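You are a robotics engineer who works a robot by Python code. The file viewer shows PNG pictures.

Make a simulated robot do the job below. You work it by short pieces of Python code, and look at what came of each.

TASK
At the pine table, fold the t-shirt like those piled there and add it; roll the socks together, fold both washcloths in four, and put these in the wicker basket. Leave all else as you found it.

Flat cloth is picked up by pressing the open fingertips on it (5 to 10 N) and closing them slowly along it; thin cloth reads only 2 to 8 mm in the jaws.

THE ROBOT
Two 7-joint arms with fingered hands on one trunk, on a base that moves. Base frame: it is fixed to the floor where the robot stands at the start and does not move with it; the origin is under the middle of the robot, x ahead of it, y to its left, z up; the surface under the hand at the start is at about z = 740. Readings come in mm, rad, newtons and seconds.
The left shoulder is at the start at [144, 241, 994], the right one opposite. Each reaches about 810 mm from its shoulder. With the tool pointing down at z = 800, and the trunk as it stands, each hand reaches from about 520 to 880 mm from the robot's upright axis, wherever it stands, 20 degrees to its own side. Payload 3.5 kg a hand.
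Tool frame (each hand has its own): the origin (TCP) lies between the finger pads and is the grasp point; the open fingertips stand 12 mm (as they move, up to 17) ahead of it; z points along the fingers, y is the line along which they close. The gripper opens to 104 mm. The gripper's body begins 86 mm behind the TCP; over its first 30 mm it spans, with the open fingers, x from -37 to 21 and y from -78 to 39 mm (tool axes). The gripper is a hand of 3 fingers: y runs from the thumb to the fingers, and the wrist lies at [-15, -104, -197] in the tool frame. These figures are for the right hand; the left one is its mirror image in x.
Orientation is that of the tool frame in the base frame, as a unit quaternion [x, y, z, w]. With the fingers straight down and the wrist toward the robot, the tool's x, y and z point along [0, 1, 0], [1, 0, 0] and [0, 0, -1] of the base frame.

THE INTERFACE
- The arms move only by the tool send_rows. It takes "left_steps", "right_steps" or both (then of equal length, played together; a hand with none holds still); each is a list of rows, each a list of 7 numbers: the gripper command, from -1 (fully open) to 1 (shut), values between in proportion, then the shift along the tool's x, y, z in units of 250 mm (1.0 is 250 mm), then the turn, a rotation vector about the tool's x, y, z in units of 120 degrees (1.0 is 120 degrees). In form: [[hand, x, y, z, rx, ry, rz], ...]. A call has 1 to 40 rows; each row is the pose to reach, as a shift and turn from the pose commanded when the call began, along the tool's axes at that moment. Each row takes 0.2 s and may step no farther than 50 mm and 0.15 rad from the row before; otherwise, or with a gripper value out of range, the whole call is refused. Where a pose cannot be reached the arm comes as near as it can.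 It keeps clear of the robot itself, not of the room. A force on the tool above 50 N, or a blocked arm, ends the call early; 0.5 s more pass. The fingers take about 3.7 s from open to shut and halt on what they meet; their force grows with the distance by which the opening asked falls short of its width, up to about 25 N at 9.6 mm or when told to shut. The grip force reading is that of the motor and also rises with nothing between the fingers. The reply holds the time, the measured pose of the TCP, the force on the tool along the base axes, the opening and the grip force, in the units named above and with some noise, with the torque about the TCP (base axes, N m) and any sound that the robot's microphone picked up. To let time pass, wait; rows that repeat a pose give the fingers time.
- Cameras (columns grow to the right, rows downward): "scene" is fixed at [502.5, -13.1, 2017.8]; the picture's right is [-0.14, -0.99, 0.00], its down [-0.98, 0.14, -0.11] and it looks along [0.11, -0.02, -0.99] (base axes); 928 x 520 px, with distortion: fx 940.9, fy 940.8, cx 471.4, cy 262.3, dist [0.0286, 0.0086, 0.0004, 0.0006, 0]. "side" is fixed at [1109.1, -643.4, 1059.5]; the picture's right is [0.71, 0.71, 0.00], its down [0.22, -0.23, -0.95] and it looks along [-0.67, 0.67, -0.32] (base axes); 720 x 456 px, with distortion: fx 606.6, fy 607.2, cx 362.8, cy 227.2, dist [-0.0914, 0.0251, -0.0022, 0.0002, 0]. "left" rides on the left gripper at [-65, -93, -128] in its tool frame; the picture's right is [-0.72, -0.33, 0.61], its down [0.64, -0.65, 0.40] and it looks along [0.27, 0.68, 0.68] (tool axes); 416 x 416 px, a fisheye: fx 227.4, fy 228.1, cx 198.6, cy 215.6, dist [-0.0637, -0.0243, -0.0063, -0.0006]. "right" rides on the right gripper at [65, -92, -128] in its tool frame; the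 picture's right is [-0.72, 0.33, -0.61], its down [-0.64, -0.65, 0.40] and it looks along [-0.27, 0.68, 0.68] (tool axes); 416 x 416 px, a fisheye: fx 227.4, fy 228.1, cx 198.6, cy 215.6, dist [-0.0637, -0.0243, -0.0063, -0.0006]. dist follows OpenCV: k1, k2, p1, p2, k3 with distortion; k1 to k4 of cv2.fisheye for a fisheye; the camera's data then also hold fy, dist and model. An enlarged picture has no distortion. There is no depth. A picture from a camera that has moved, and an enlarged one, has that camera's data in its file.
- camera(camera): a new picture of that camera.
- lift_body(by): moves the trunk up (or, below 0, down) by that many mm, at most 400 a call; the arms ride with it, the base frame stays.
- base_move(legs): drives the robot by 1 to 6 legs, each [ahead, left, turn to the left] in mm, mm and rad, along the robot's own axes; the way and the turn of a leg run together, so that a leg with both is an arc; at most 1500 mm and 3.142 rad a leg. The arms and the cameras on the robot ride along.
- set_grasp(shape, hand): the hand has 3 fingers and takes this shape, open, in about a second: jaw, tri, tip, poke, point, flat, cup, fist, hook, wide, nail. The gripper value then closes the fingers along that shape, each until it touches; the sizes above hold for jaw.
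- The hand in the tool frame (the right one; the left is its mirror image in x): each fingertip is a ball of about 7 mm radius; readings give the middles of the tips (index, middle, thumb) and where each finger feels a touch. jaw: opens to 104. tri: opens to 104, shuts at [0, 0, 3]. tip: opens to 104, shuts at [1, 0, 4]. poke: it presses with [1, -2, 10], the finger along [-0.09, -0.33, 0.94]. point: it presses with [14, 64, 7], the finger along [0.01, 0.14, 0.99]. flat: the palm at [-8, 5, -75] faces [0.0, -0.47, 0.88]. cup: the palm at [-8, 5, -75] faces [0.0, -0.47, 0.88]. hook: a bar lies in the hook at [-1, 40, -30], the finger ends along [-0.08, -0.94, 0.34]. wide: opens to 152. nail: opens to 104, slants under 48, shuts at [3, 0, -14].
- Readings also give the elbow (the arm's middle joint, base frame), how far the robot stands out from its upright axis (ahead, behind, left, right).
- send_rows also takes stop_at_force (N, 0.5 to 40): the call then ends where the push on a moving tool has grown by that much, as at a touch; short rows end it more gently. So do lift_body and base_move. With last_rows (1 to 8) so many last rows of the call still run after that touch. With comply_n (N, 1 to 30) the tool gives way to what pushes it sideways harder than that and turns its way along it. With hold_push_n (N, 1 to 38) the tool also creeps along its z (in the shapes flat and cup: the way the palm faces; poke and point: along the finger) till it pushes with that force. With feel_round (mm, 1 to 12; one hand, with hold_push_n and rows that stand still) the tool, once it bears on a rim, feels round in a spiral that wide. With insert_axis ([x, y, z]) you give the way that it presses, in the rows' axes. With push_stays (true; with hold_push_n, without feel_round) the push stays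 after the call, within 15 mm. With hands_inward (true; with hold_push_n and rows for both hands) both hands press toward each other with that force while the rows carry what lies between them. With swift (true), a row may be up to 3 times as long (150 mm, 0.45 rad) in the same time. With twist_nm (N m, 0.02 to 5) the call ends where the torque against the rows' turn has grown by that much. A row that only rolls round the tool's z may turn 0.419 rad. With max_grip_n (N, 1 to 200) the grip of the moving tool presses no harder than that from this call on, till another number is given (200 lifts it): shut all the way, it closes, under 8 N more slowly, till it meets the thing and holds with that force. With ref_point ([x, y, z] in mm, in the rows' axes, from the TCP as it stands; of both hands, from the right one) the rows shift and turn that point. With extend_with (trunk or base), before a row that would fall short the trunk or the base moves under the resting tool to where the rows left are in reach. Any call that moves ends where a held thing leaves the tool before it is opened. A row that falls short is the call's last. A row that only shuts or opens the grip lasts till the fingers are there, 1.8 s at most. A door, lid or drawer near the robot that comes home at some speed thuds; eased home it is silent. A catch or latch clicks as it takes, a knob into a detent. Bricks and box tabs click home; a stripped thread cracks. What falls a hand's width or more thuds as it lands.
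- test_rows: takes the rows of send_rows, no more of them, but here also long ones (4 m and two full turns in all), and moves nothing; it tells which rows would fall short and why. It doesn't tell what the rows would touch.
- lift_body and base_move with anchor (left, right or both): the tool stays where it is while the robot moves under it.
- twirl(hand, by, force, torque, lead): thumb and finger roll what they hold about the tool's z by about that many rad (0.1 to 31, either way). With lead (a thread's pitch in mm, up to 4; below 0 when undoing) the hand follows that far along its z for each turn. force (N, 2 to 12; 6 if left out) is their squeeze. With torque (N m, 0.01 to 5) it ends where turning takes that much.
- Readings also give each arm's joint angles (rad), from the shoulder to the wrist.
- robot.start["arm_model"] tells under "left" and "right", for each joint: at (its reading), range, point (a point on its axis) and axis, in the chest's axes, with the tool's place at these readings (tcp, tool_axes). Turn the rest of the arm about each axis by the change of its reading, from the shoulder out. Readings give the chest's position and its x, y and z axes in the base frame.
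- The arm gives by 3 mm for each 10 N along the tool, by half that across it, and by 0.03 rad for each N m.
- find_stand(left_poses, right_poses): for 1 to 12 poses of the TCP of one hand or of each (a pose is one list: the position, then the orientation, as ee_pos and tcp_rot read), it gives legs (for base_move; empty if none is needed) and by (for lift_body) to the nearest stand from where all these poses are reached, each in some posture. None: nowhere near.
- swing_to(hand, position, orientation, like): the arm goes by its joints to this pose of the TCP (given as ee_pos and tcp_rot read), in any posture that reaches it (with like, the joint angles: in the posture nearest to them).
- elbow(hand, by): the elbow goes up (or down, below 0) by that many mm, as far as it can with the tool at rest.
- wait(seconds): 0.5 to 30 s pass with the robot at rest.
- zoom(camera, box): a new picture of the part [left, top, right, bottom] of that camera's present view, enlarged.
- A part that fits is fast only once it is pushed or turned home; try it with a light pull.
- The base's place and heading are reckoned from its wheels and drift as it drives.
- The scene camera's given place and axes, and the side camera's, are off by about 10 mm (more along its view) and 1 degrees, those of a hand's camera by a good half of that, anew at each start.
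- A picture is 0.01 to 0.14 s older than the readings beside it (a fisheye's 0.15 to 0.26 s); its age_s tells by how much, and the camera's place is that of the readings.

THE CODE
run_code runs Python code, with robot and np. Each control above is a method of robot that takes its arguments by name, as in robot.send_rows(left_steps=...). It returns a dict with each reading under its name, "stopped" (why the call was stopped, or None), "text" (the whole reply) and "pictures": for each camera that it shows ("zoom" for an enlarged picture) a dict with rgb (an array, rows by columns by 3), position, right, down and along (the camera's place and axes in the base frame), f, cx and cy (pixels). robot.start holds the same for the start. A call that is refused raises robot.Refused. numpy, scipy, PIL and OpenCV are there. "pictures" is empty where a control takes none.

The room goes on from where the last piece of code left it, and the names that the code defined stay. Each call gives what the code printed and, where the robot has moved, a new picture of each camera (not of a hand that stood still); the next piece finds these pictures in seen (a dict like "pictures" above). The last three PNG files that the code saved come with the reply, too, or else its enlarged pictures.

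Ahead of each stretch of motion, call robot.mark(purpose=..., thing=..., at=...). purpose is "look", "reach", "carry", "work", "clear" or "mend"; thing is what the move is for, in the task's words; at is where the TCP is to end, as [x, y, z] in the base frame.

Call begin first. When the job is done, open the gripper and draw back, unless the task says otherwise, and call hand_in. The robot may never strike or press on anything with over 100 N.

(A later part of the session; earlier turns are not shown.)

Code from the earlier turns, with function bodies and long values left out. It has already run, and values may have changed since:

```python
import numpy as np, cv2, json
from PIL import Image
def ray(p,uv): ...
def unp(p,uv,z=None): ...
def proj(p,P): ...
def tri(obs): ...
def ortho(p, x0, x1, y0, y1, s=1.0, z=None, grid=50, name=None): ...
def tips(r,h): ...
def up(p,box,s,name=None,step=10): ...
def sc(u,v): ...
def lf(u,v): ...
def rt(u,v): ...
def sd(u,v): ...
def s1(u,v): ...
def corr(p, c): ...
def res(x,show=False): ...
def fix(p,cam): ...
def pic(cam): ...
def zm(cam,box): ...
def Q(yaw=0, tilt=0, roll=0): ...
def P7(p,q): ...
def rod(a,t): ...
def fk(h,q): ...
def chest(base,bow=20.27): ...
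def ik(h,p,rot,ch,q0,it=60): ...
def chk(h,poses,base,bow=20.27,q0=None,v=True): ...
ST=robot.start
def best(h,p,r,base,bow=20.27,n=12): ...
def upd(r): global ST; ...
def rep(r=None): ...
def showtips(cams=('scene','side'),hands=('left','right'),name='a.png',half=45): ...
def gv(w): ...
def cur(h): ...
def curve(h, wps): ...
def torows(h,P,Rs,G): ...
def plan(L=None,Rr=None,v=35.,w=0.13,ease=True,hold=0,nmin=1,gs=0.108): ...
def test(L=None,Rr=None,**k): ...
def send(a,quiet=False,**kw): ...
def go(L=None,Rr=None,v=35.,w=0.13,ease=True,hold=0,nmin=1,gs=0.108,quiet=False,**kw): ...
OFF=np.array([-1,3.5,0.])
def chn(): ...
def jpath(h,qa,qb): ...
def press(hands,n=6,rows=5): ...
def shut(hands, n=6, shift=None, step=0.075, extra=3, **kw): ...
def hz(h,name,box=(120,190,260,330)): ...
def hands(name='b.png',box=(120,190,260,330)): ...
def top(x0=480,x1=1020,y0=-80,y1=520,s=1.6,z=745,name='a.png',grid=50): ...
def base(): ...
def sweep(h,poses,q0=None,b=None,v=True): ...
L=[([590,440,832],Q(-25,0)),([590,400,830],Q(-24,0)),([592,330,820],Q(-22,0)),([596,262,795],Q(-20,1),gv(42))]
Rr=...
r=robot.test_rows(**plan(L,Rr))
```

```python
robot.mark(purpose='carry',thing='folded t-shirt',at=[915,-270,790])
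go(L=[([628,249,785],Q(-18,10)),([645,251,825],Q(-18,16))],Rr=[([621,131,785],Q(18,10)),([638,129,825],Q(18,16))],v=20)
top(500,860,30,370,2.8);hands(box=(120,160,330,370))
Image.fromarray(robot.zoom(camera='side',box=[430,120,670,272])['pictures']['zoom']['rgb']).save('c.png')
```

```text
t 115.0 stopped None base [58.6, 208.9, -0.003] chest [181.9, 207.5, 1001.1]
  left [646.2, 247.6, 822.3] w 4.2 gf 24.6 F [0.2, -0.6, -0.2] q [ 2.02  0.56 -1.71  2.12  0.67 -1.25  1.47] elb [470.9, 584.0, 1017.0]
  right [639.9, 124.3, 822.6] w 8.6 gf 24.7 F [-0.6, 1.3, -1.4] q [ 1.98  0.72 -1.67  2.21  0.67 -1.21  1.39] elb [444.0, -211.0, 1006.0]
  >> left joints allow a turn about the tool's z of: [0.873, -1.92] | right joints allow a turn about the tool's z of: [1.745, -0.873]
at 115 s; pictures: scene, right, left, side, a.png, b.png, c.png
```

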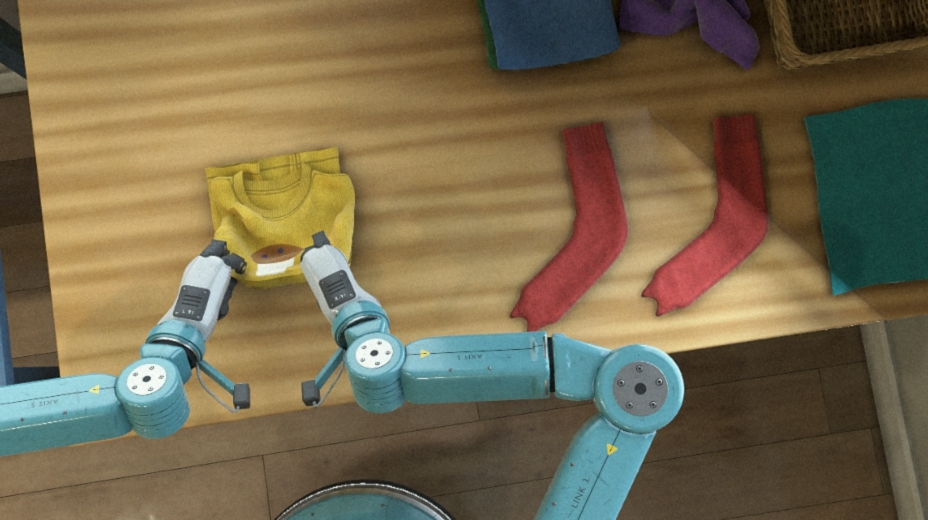

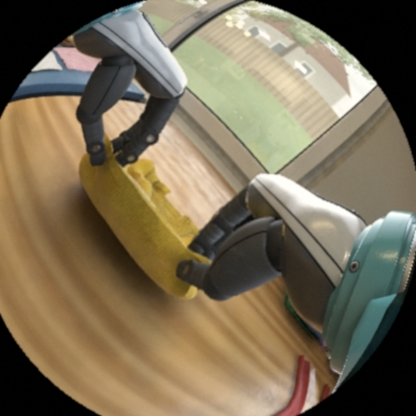

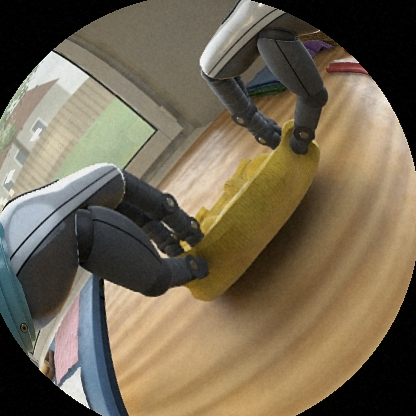

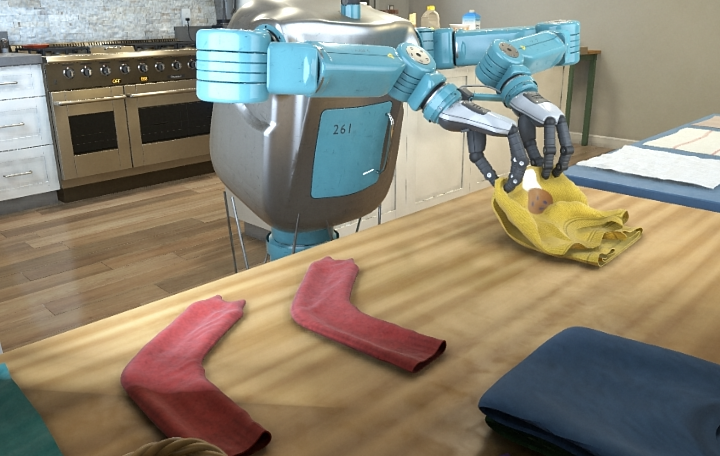

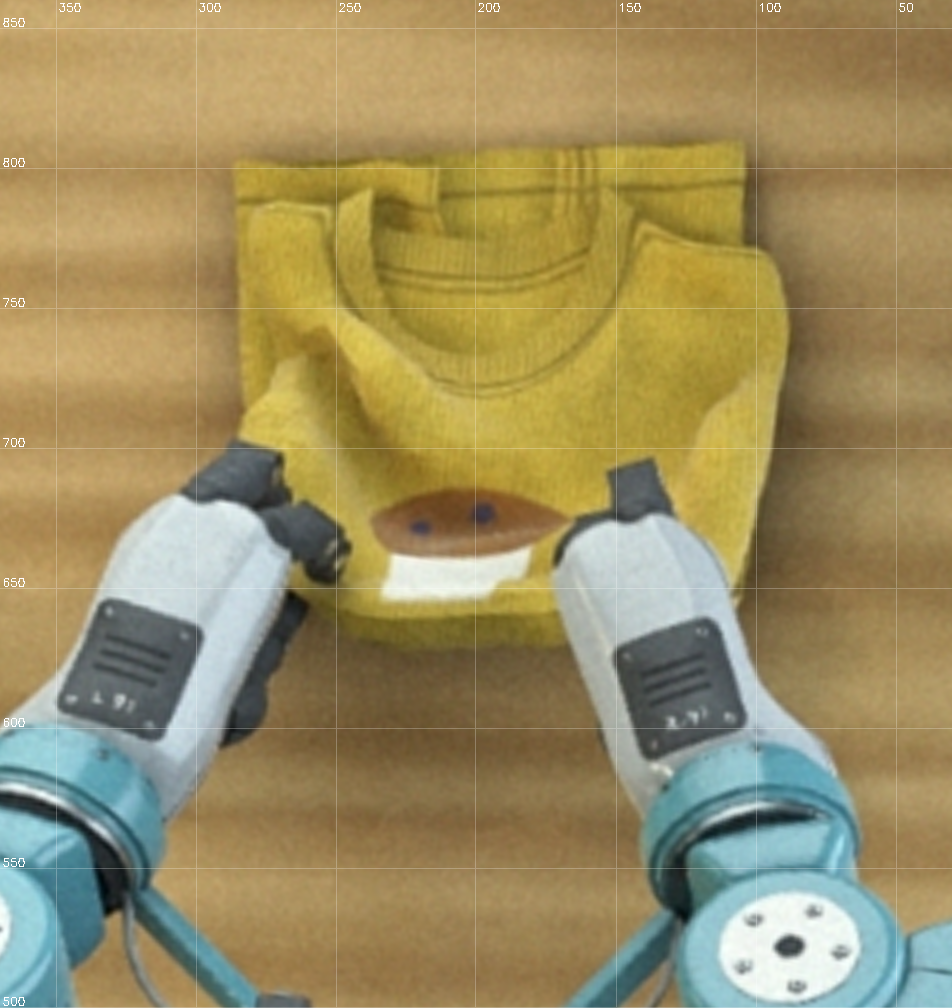

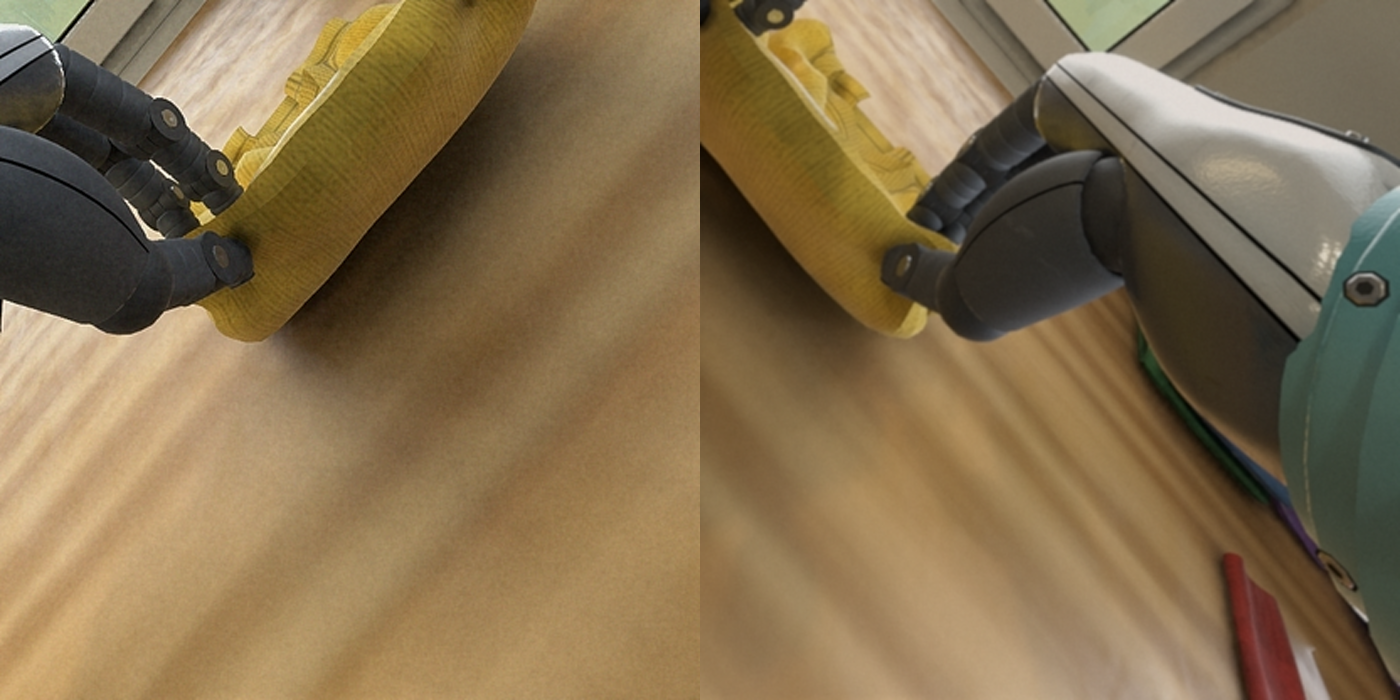

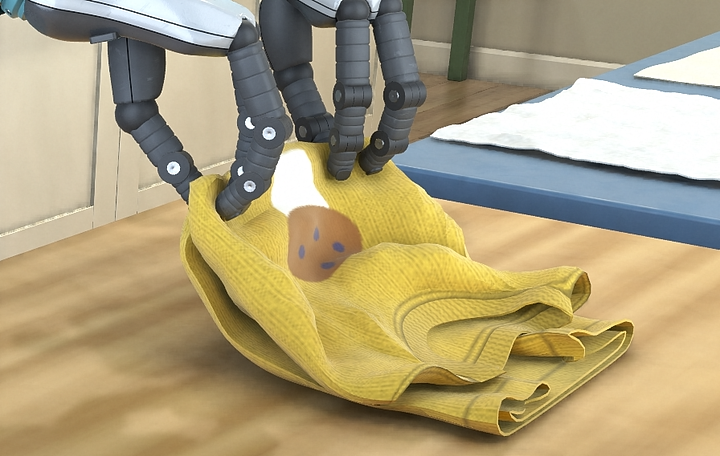

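```python
L=[([690,252,895],Q(-18,24)),([745,252,955],Q(-18,32)),([775,252,1000],Q(-18,38))]
Rr=[([685,128,895],Q(18,24)),([741,128,955],Q(18,32)),([772,128,1000],Q(18,38))]
r=robot.test_rows(**plan(L,Rr,v=25)); print(r['text'])
if 'every row' in r['text']:
    go(L,Rr,v=25)
    Image.fromarray(robot.zoom(camera='side',box=[420,20,720,260])['pictures']['zoom']['rgb']).save('c.png')
```

```text
every row is in reach
left fingertips at the last pose, as now bent (base frame): [[780.0, 235.0, 1002.0], [787.0, 255.0, 1004.0], [769.0, 249.0, 993.0]]
right fingertips at the last pose, as now bent (base frame): [[781.0, 130.0, 1004.0], [785.0, 119.0, 1004.0], [768.0, 125.0, 995.0]]
t 117.8 stopped None base [58.6, 208.9, -0.003] chest [182.2, 207.5, 1000.3]
  left [775.6, 248.4, 1000.5] w 4.2 gf 24.8 F [1.0, -0.1, -1.3] q [ 2.17  0.54 -1.57  1.76  0.61 -0.96  1.27] elb [467.0, 578.0, 1060.0]
  right [773.1, 125.7, 999.6] w 8.4 gf 25.0 F [-0.6, 1.0, -1.7] q [ 2.14  0.65 -1.52  1.81  0.64 -0.93  1.19] elb [450.0, -194.0, 1049.0]
  >> left joints allow a turn about the tool's z of: [0.524, -2.269] | right joints allow a turn about the tool's z of: [2.618, -0.524]
at 118 s; pictures: scene, right, left, side, c.png
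```

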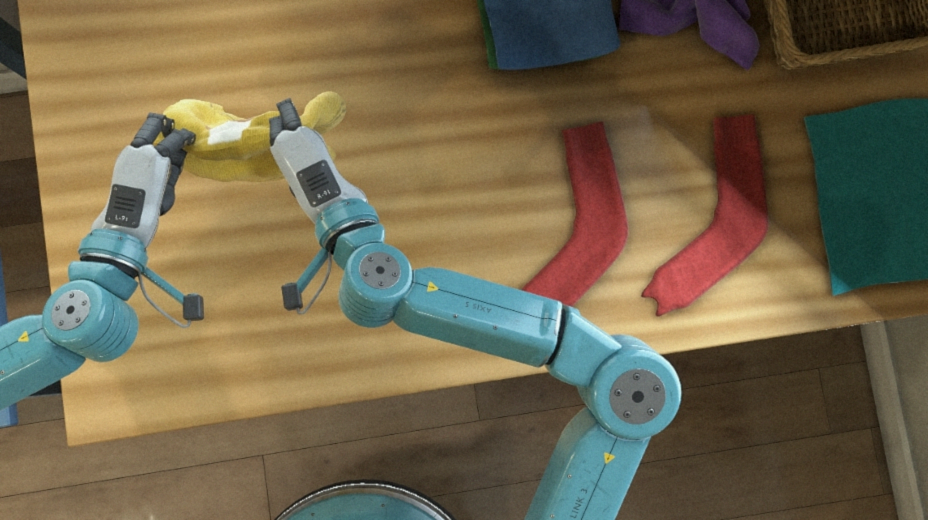

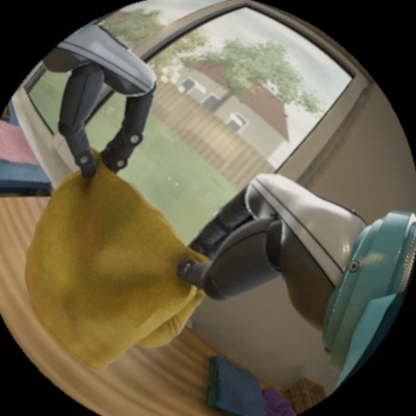

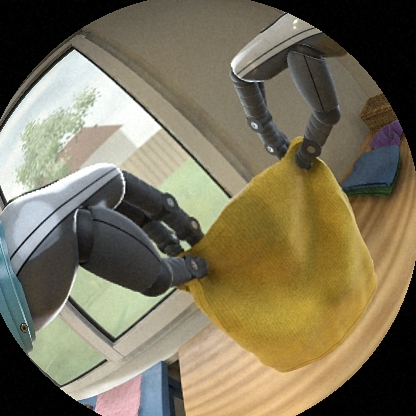

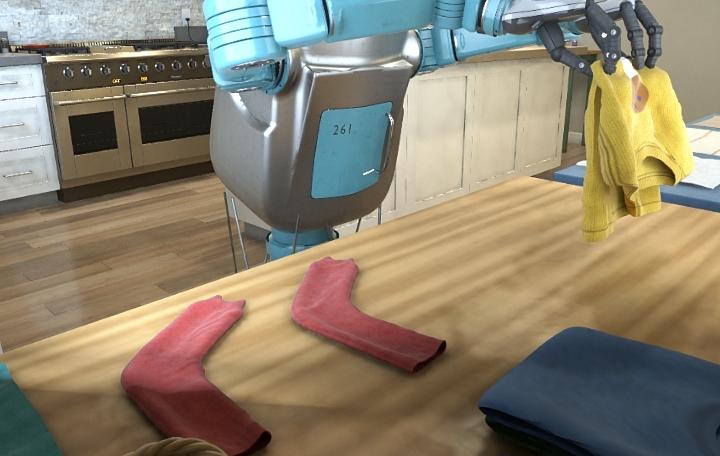

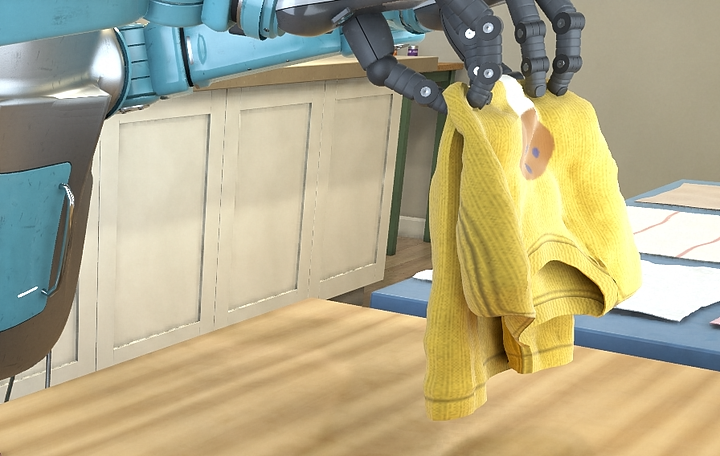

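```python
zs=zm('side',[540,40,720,260]); 
pl=pic('left'); pr=pic('right')
Image.fromarray(zs['rgb']).resize((zs['rgb'].shape[1]*2,zs['rgb'].shape[0]*2),Image.BICUBIC).save('a.png')
Image.fromarray(np.hstack([up(pl,(150,100,416,400),3),up(pr,(0,100,266,400),3)])).save('b.png')
zt=zm('scene',[130,70,380,210]); Image.fromarray(zt['rgb']).save('c.png'); print(zs['rgb'].shape)
```

```text
(456, 720, 3)
at 120 s; pictures: a.png, b.png, c.png
```

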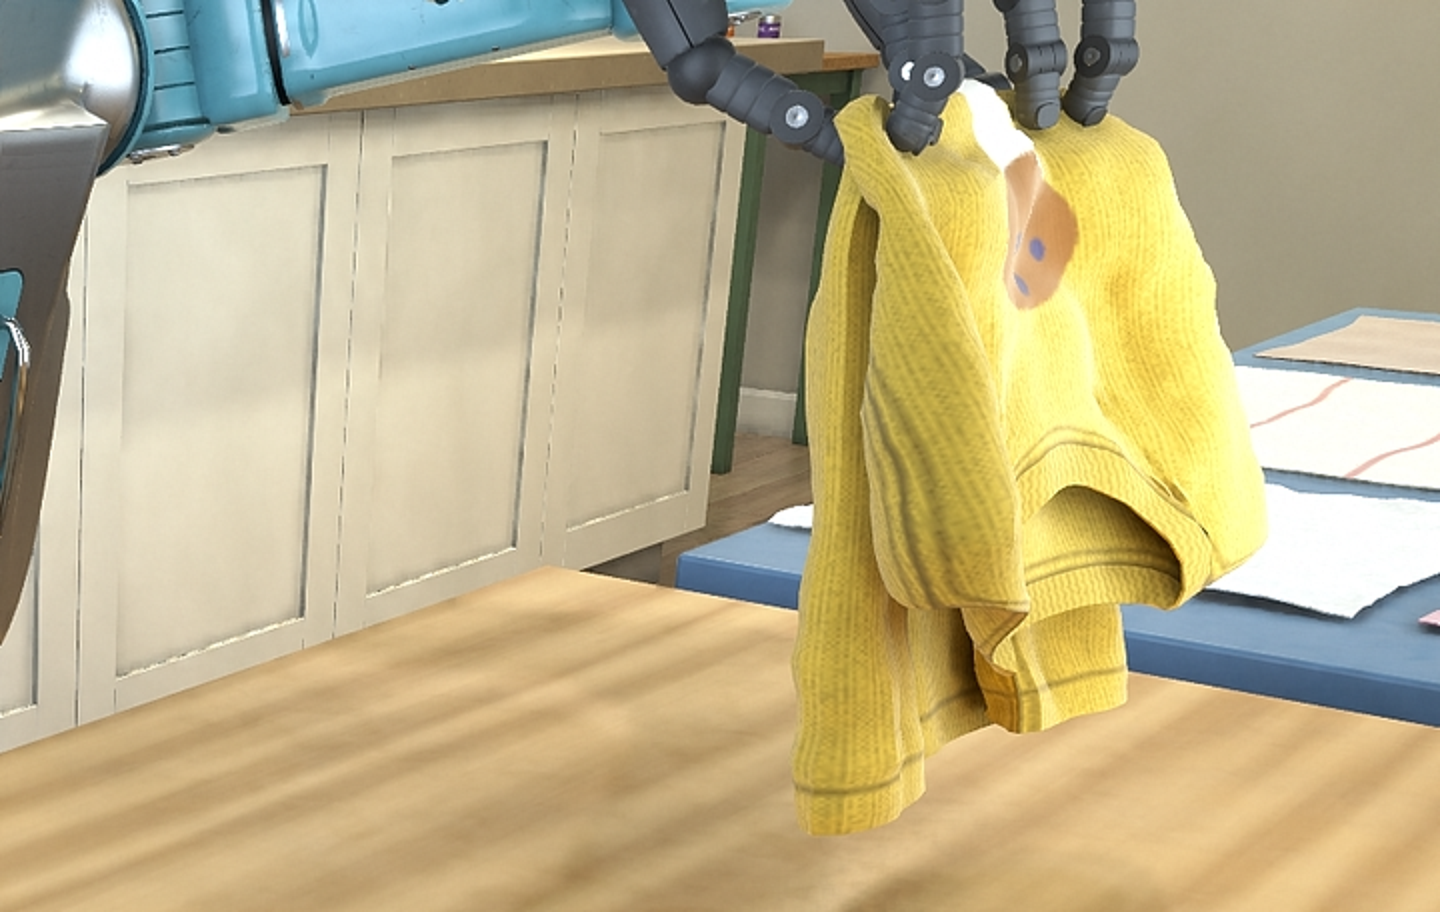

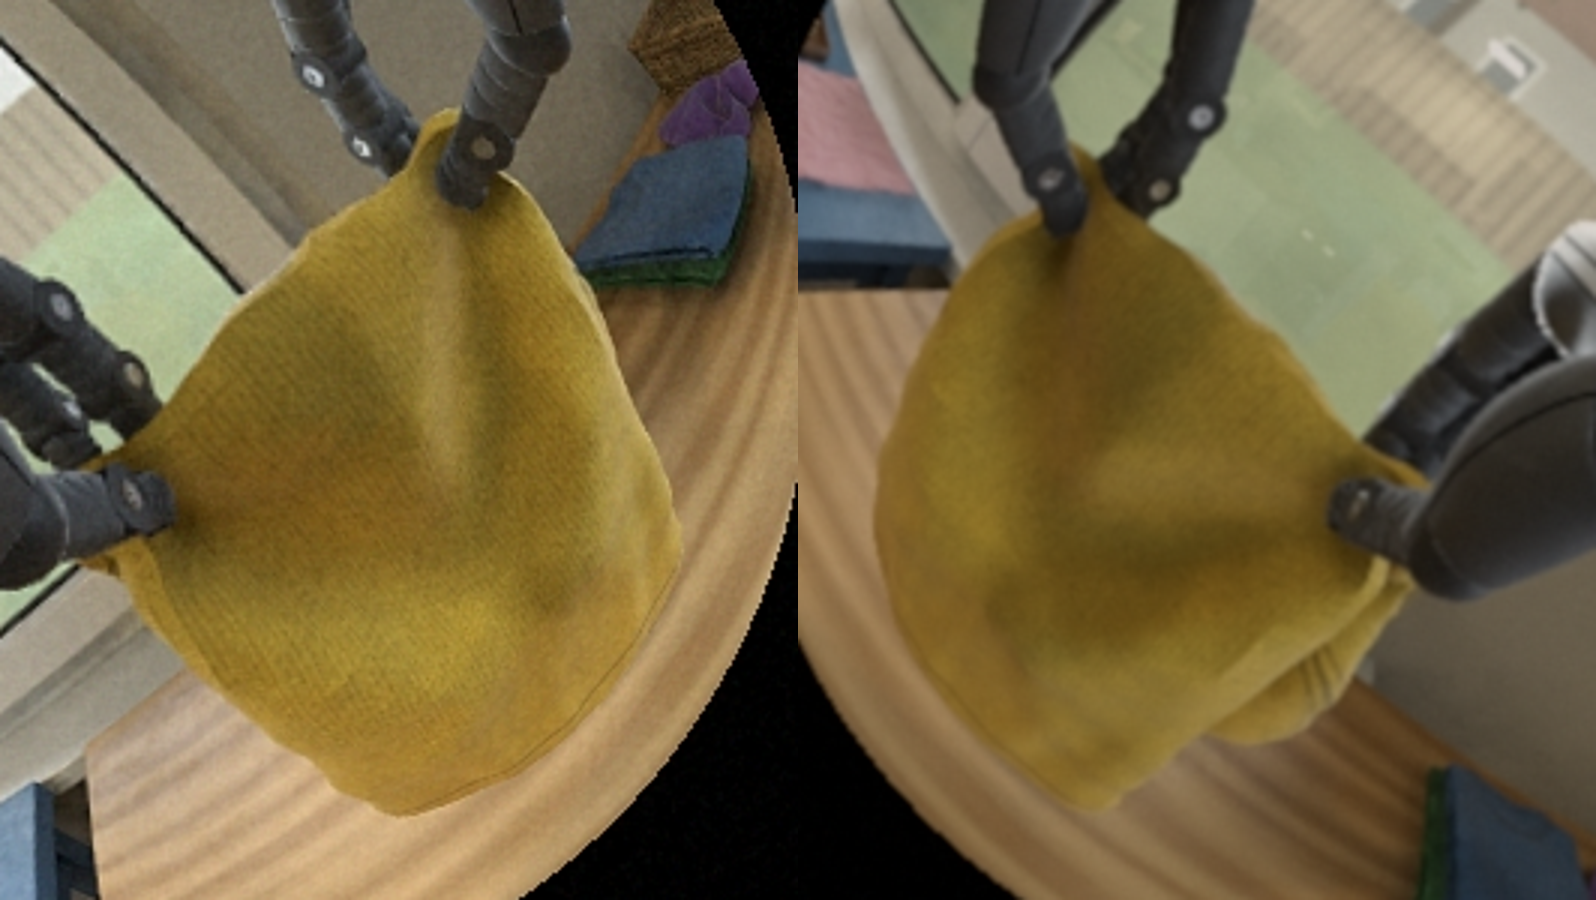

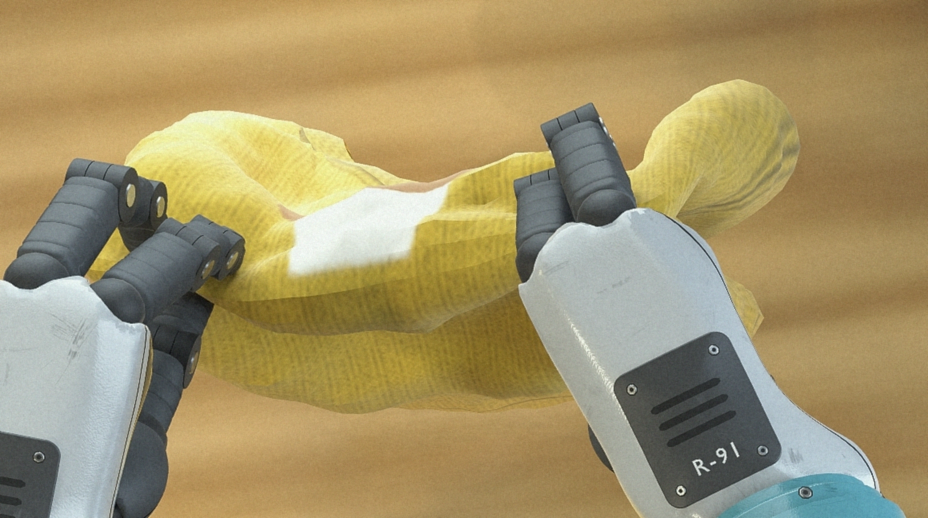

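```python
def L_(u,v): return (pl,(150+u/3,100+v/3))
def R_(u,v): return (pr,((u-798)/3,100+v/3))
def S_(u,v): return (zs,(u/2,v/2))
print('hemR',tri([L_(682,555),R_(1095,812),S_(815,835)]))
print('hemL',tri([L_(392,815),S_(1127,702)]))
def onplane(p,uv,ax,val):
    d=ray(p,uv)[0]; return p['position']+d*(val-p['position'][ax])/d[ax]
print('neckR',onplane(zs,(1005/2,680/2),1,150),'neckL',onplane(zs,(1178/2,608/2),1,245),'shR',onplane(zs,(1025/2,605/2),1,100),'shL',onplane(zs,(1265/2,545/2),1,280))
print('apex',onplane(zs,(870/2,97/2),1,110))
```

```text
hemR (array([787.987, 102.995, 774.551]), [4.8, 2.9, 3.0])
hemL (array([816.434, 287.956, 783.014]), [7.9, 7.9])
neckR [827.406 150.    827.412] neckL [847.628 245.    837.422] shR [847.987 100.    865.875] shL [861.84 280.   856.13]
apex [ 777.1    110.    1011.685]
at 120 s; pictures: none, as the robot has not moved
```

```python
robot.mark(purpose='carry',thing='folded t-shirt',at=[1070,-274,1015])
go(L=[([850,252,1022],Q(-18,42))],Rr=[([851,128,1018],Q(18,42))],v=25,quiet=True)
r=upd(robot.base_move(legs=[[160,-400,0]]));rep(r)
showtips(cams=('side',),half=45,name='c.png')
```

```text
t 124.4 stopped None base [212.7, -189.1, -0.008] chest [338.8, -189.9, 1000.7]
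  left [1008.1, -151.1, 1021.6] w 4.2 gf 25.6 F [1.2, -0.4, -1.1] q [ 2.15  0.42 -1.58  1.4   0.62 -0.75  1.17] elb [640.0, 144.0, 1059.0]
  right [1008.4, -275.7, 1018.3] w 8.2 gf 25.1 F [0.0, 1.3, -2.2] q [ 2.12  0.52 -1.53  1.44  0.65 -0.7   1.08] elb [626.0, -556.0, 1048.0]
side left mm/px 0.142
side right mm/px 0.115
at 125 s; pictures: scene, right, left, side, c.png
```

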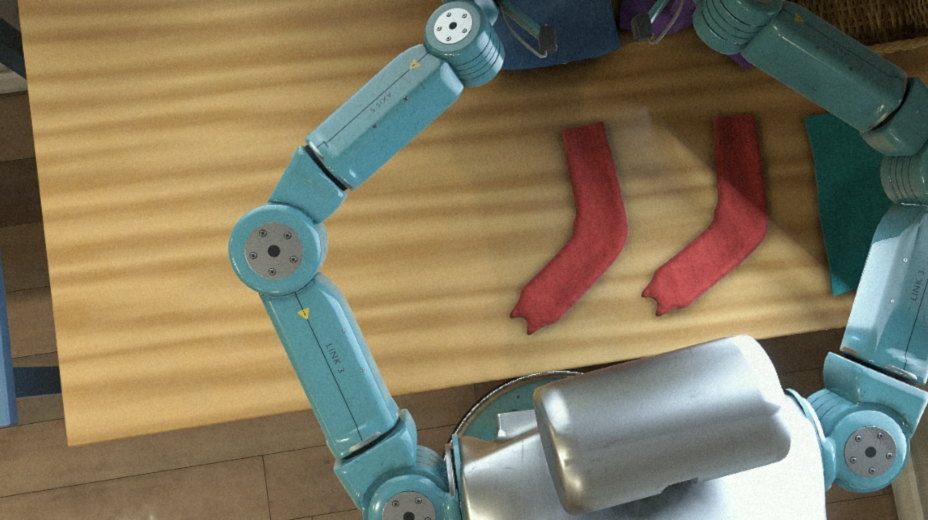

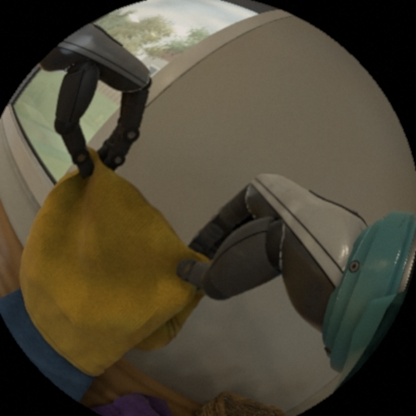

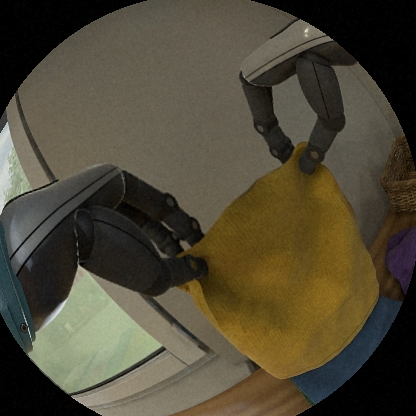

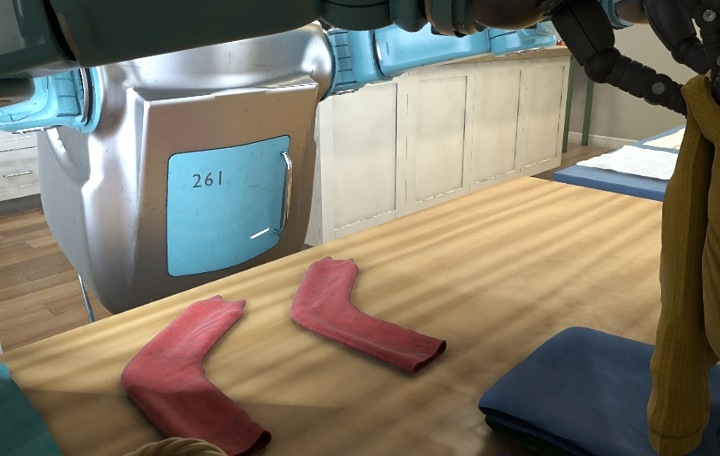

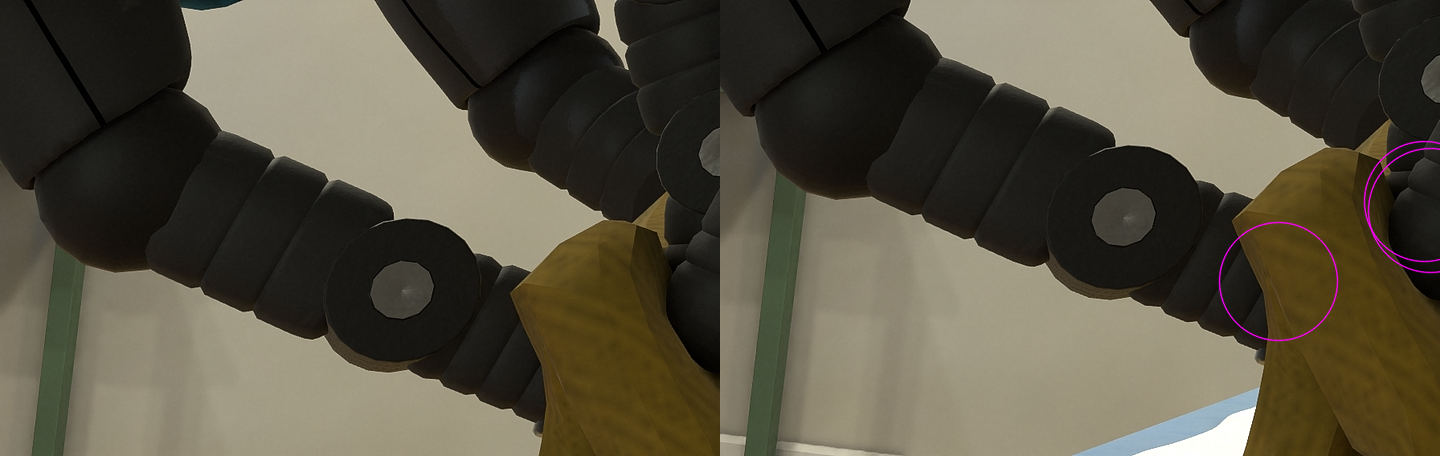

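```python
def joints(h):
    c=chn(); x,M,P,Z=fk(h,ST[h+'_joint angles']); return (c[1]@P.T).T+c[0],(c[1]@Z.T).T,c[1]@x+c[0]
def hcam(h):
    p=pic(h); p['position']=p['position']+OFF; return p
z=zm('scene',[410,0,760,196]); im=z['rgb'].copy()
for h in('left','right'):
    p=hcam(h); print(h,p['position'])
    uv=proj(z,p['position'])[0]; cv2.circle(im,tuple(int(a) for a in uv),6,(255,0,255),1)
    P,Z,x=joints(h)
    for s in np.linspace(-60,60,7):
        uv=proj(z,P[5]+Z[5]*s)[0]; cv2.circle(im,tuple(int(a) for a in uv),2,(255,0,0),-1)
Image.fromarray(im).save('a.png')
Image.fromarray(np.hstack([ortho(hcam(h),850,1200,-520,-50,1.5,z=767) for h in('left','right')])).save('b.png')
```

```text
left [ 838.274 -168.638 1052.159]
right [ 829.65  -259.495 1059.517]
at 125 s; pictures: a.png, b.png
```

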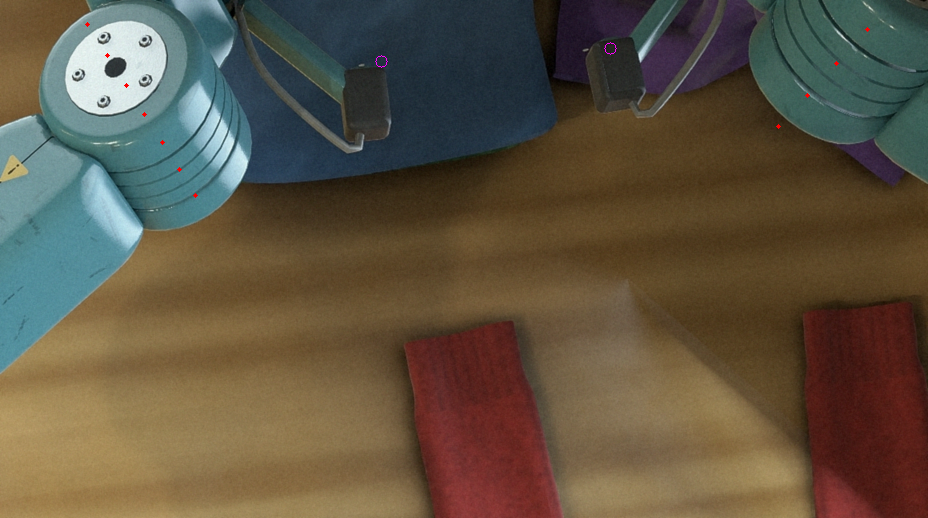

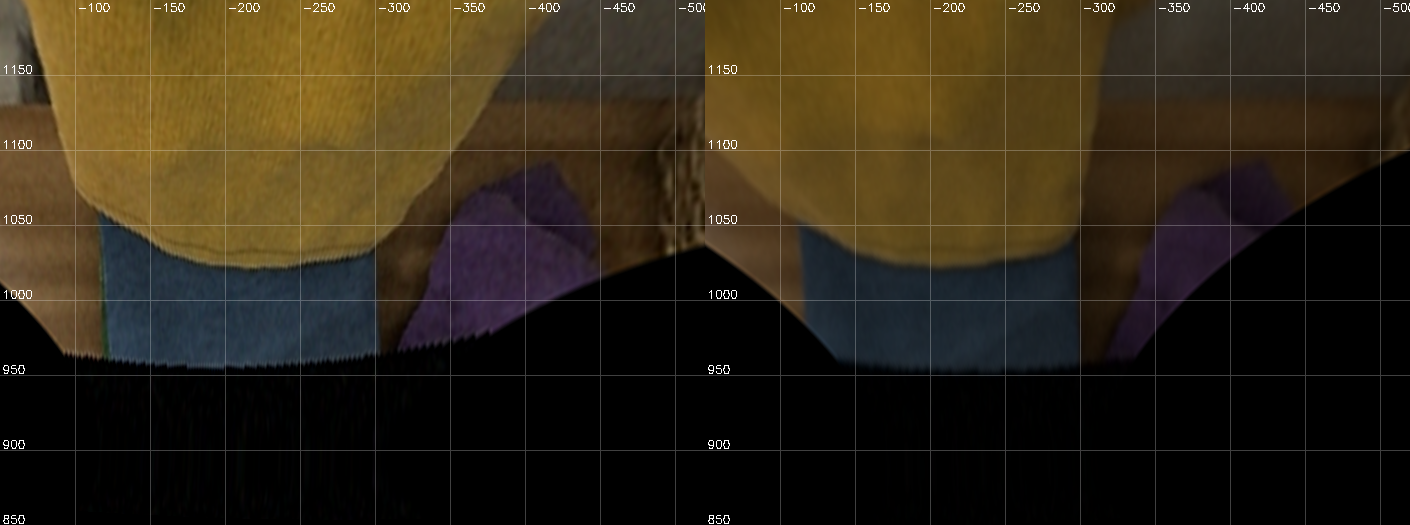

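```python
def both(path,yl,yr,yaw=18,dzl=0):
    return [([x,yl+dy,z+dzl],Q(-yaw,t)) for x,dy,z,t in path],[([x,yr+dy,z],Q(yaw,t)) for x,dy,z,t in path]
L,Rr=both([(1060,2,1016,45),(1088,2,1000,46),(1078,2,985,45),(1042,1,962,42),(990,0,908,35)],-148,-272)
r=robot.test_rows(**plan(L,Rr,v=18)); print(r['text'])
if 'every row' in r['text']:
    go(L,Rr,v=18)
    Image.fromarray(robot.zoom(camera='side',box=[400,180,720,456])['pictures']['zoom']['rgb']).save('c.png')
    hands(box=(20,150,286,416))
```

```text
every row is in reach
left fingertips at the last pose, as now bent (base frame): [[995.0, -166.0, 909.0], [1003.0, -145.0, 911.0], [984.0, -152.0, 902.0]]
right fingertips at the last pose, as now bent (base frame): [[1000.0, -271.0, 912.0], [1002.0, -282.0, 911.0], [986.0, -276.0, 904.0]]
t 129.1 stopped None base [212.9, -189.5, -0.008] chest [339.1, -190.4, 1000.6]
  left [990.2, -152.0, 907.9] w 4.0 gf 24.7 F [2.1, -0.8, -0.7] q [ 1.98  0.45 -1.6   1.5   0.5  -0.79  1.24] elb [644.0, 153.0, 1009.0]
  right [990.4, -275.3, 908.1] w 5.5 gf 24.7 F [-0.4, 1.4, -1.5] q [ 1.93  0.55 -1.53  1.53  0.54 -0.75  1.14] elb [627.0, -566.0, 997.0]
  >> left joints allow a turn about the tool's z of: [0.524, -1.92] | right joints allow a turn about the tool's z of: [2.094, -0.349]
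at 130 s; pictures: scene, right, left, side, c.png, b.png
```

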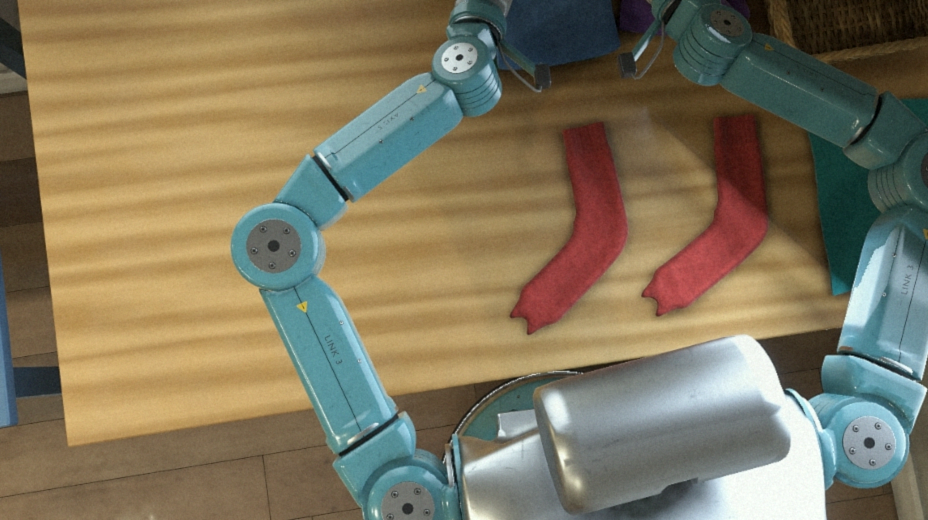

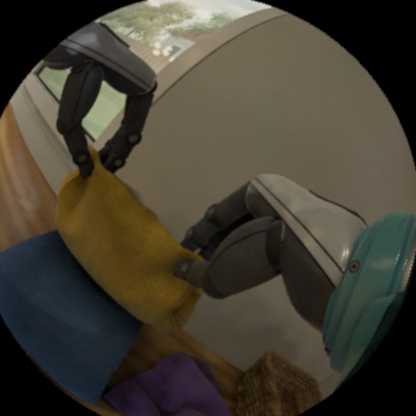

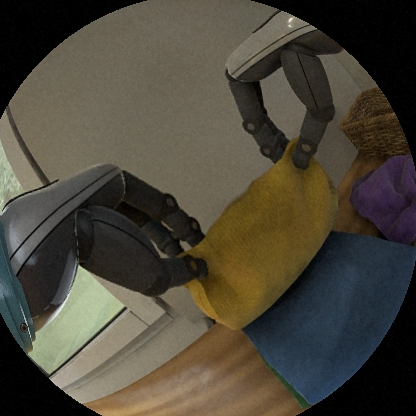

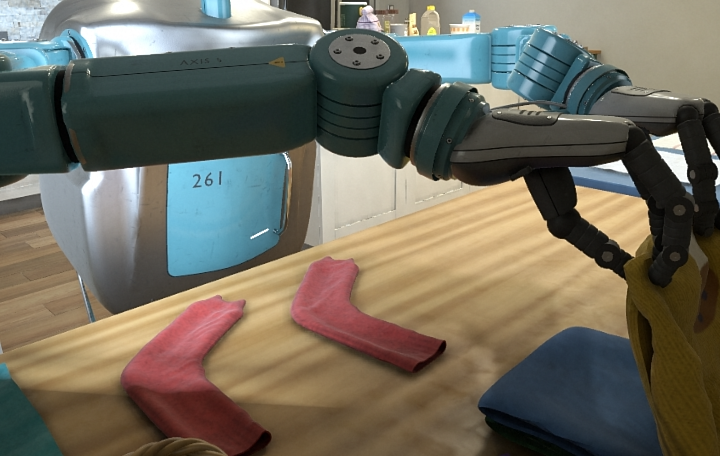

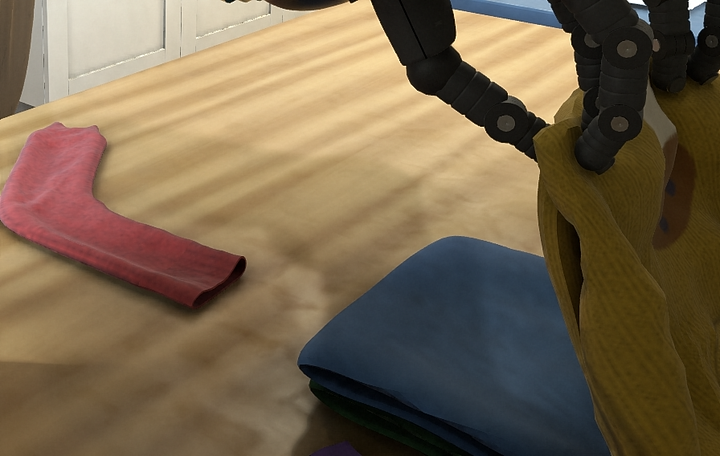

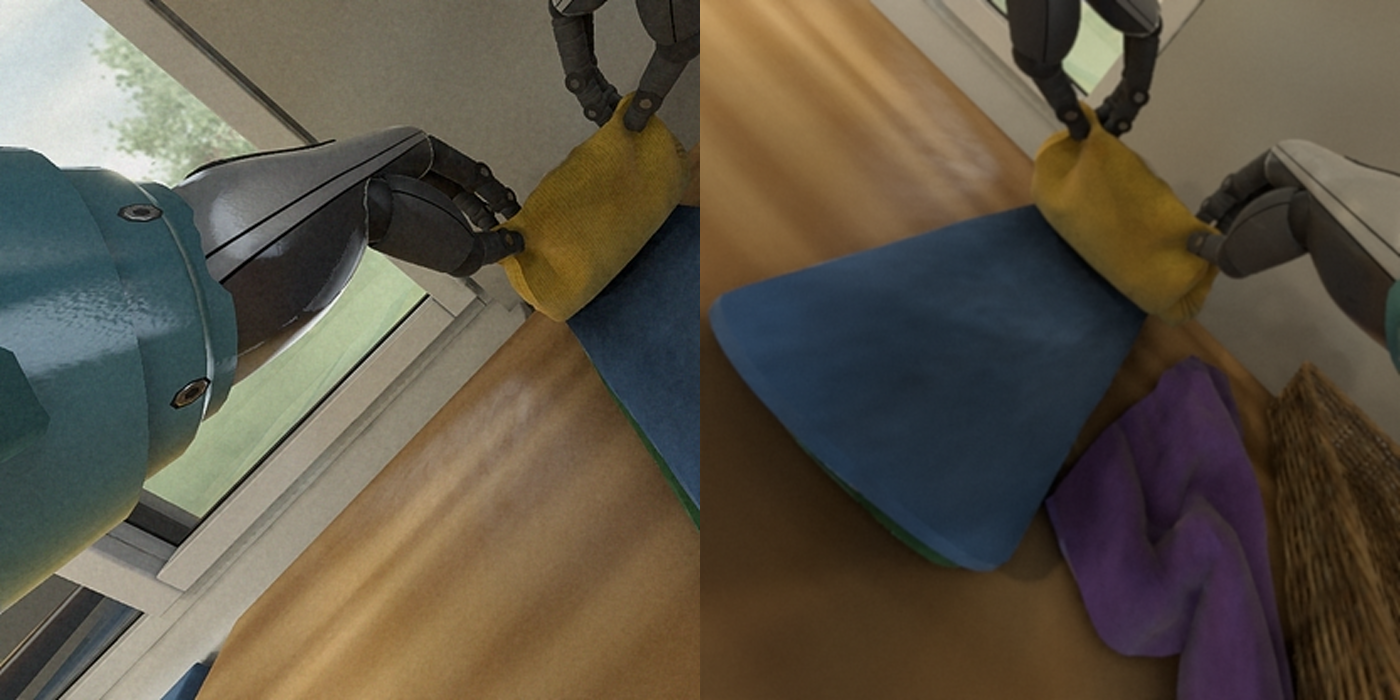

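```python
L,Rr=both([(948,-1,852,28),(926,-2,814,22),(918,-2,792,18)],-148,-272)
go(L,Rr,v=18)
Image.fromarray(robot.zoom(camera='side',box=[400,180,720,456])['pictures']['zoom']['rgb']).save('c.png')
hands(box=(100,130,380,410))
top(820,1020,-380,-60,3,z=780)
```

```text
t 132.2 stopped None base [212.9, -189.5, -0.008] chest [338.7, -190.4, 1001.3]
  left [918.5, -153.9, 792.5] w 4.0 gf 24.6 F [1.0, 0.0, 0.9] q [ 1.9   0.46 -1.68  1.64  0.64 -0.95  1.24] elb [643.0, 156.0, 983.0]
  right [918.9, -278.2, 791.8] w 3.1 gf 25.2 F [-0.3, 1.0, 0.4] q [ 1.86  0.58 -1.64  1.69  0.67 -0.89  1.13] elb [621.0, -576.0, 976.0]
  >> left joints allow a turn about the tool's z of: [0.524, -1.92] | right joints allow a turn about the tool's z of: [2.269, -0.524]
at 132 s; pictures: scene, right, left, side, c.png, b.png, a.png
```

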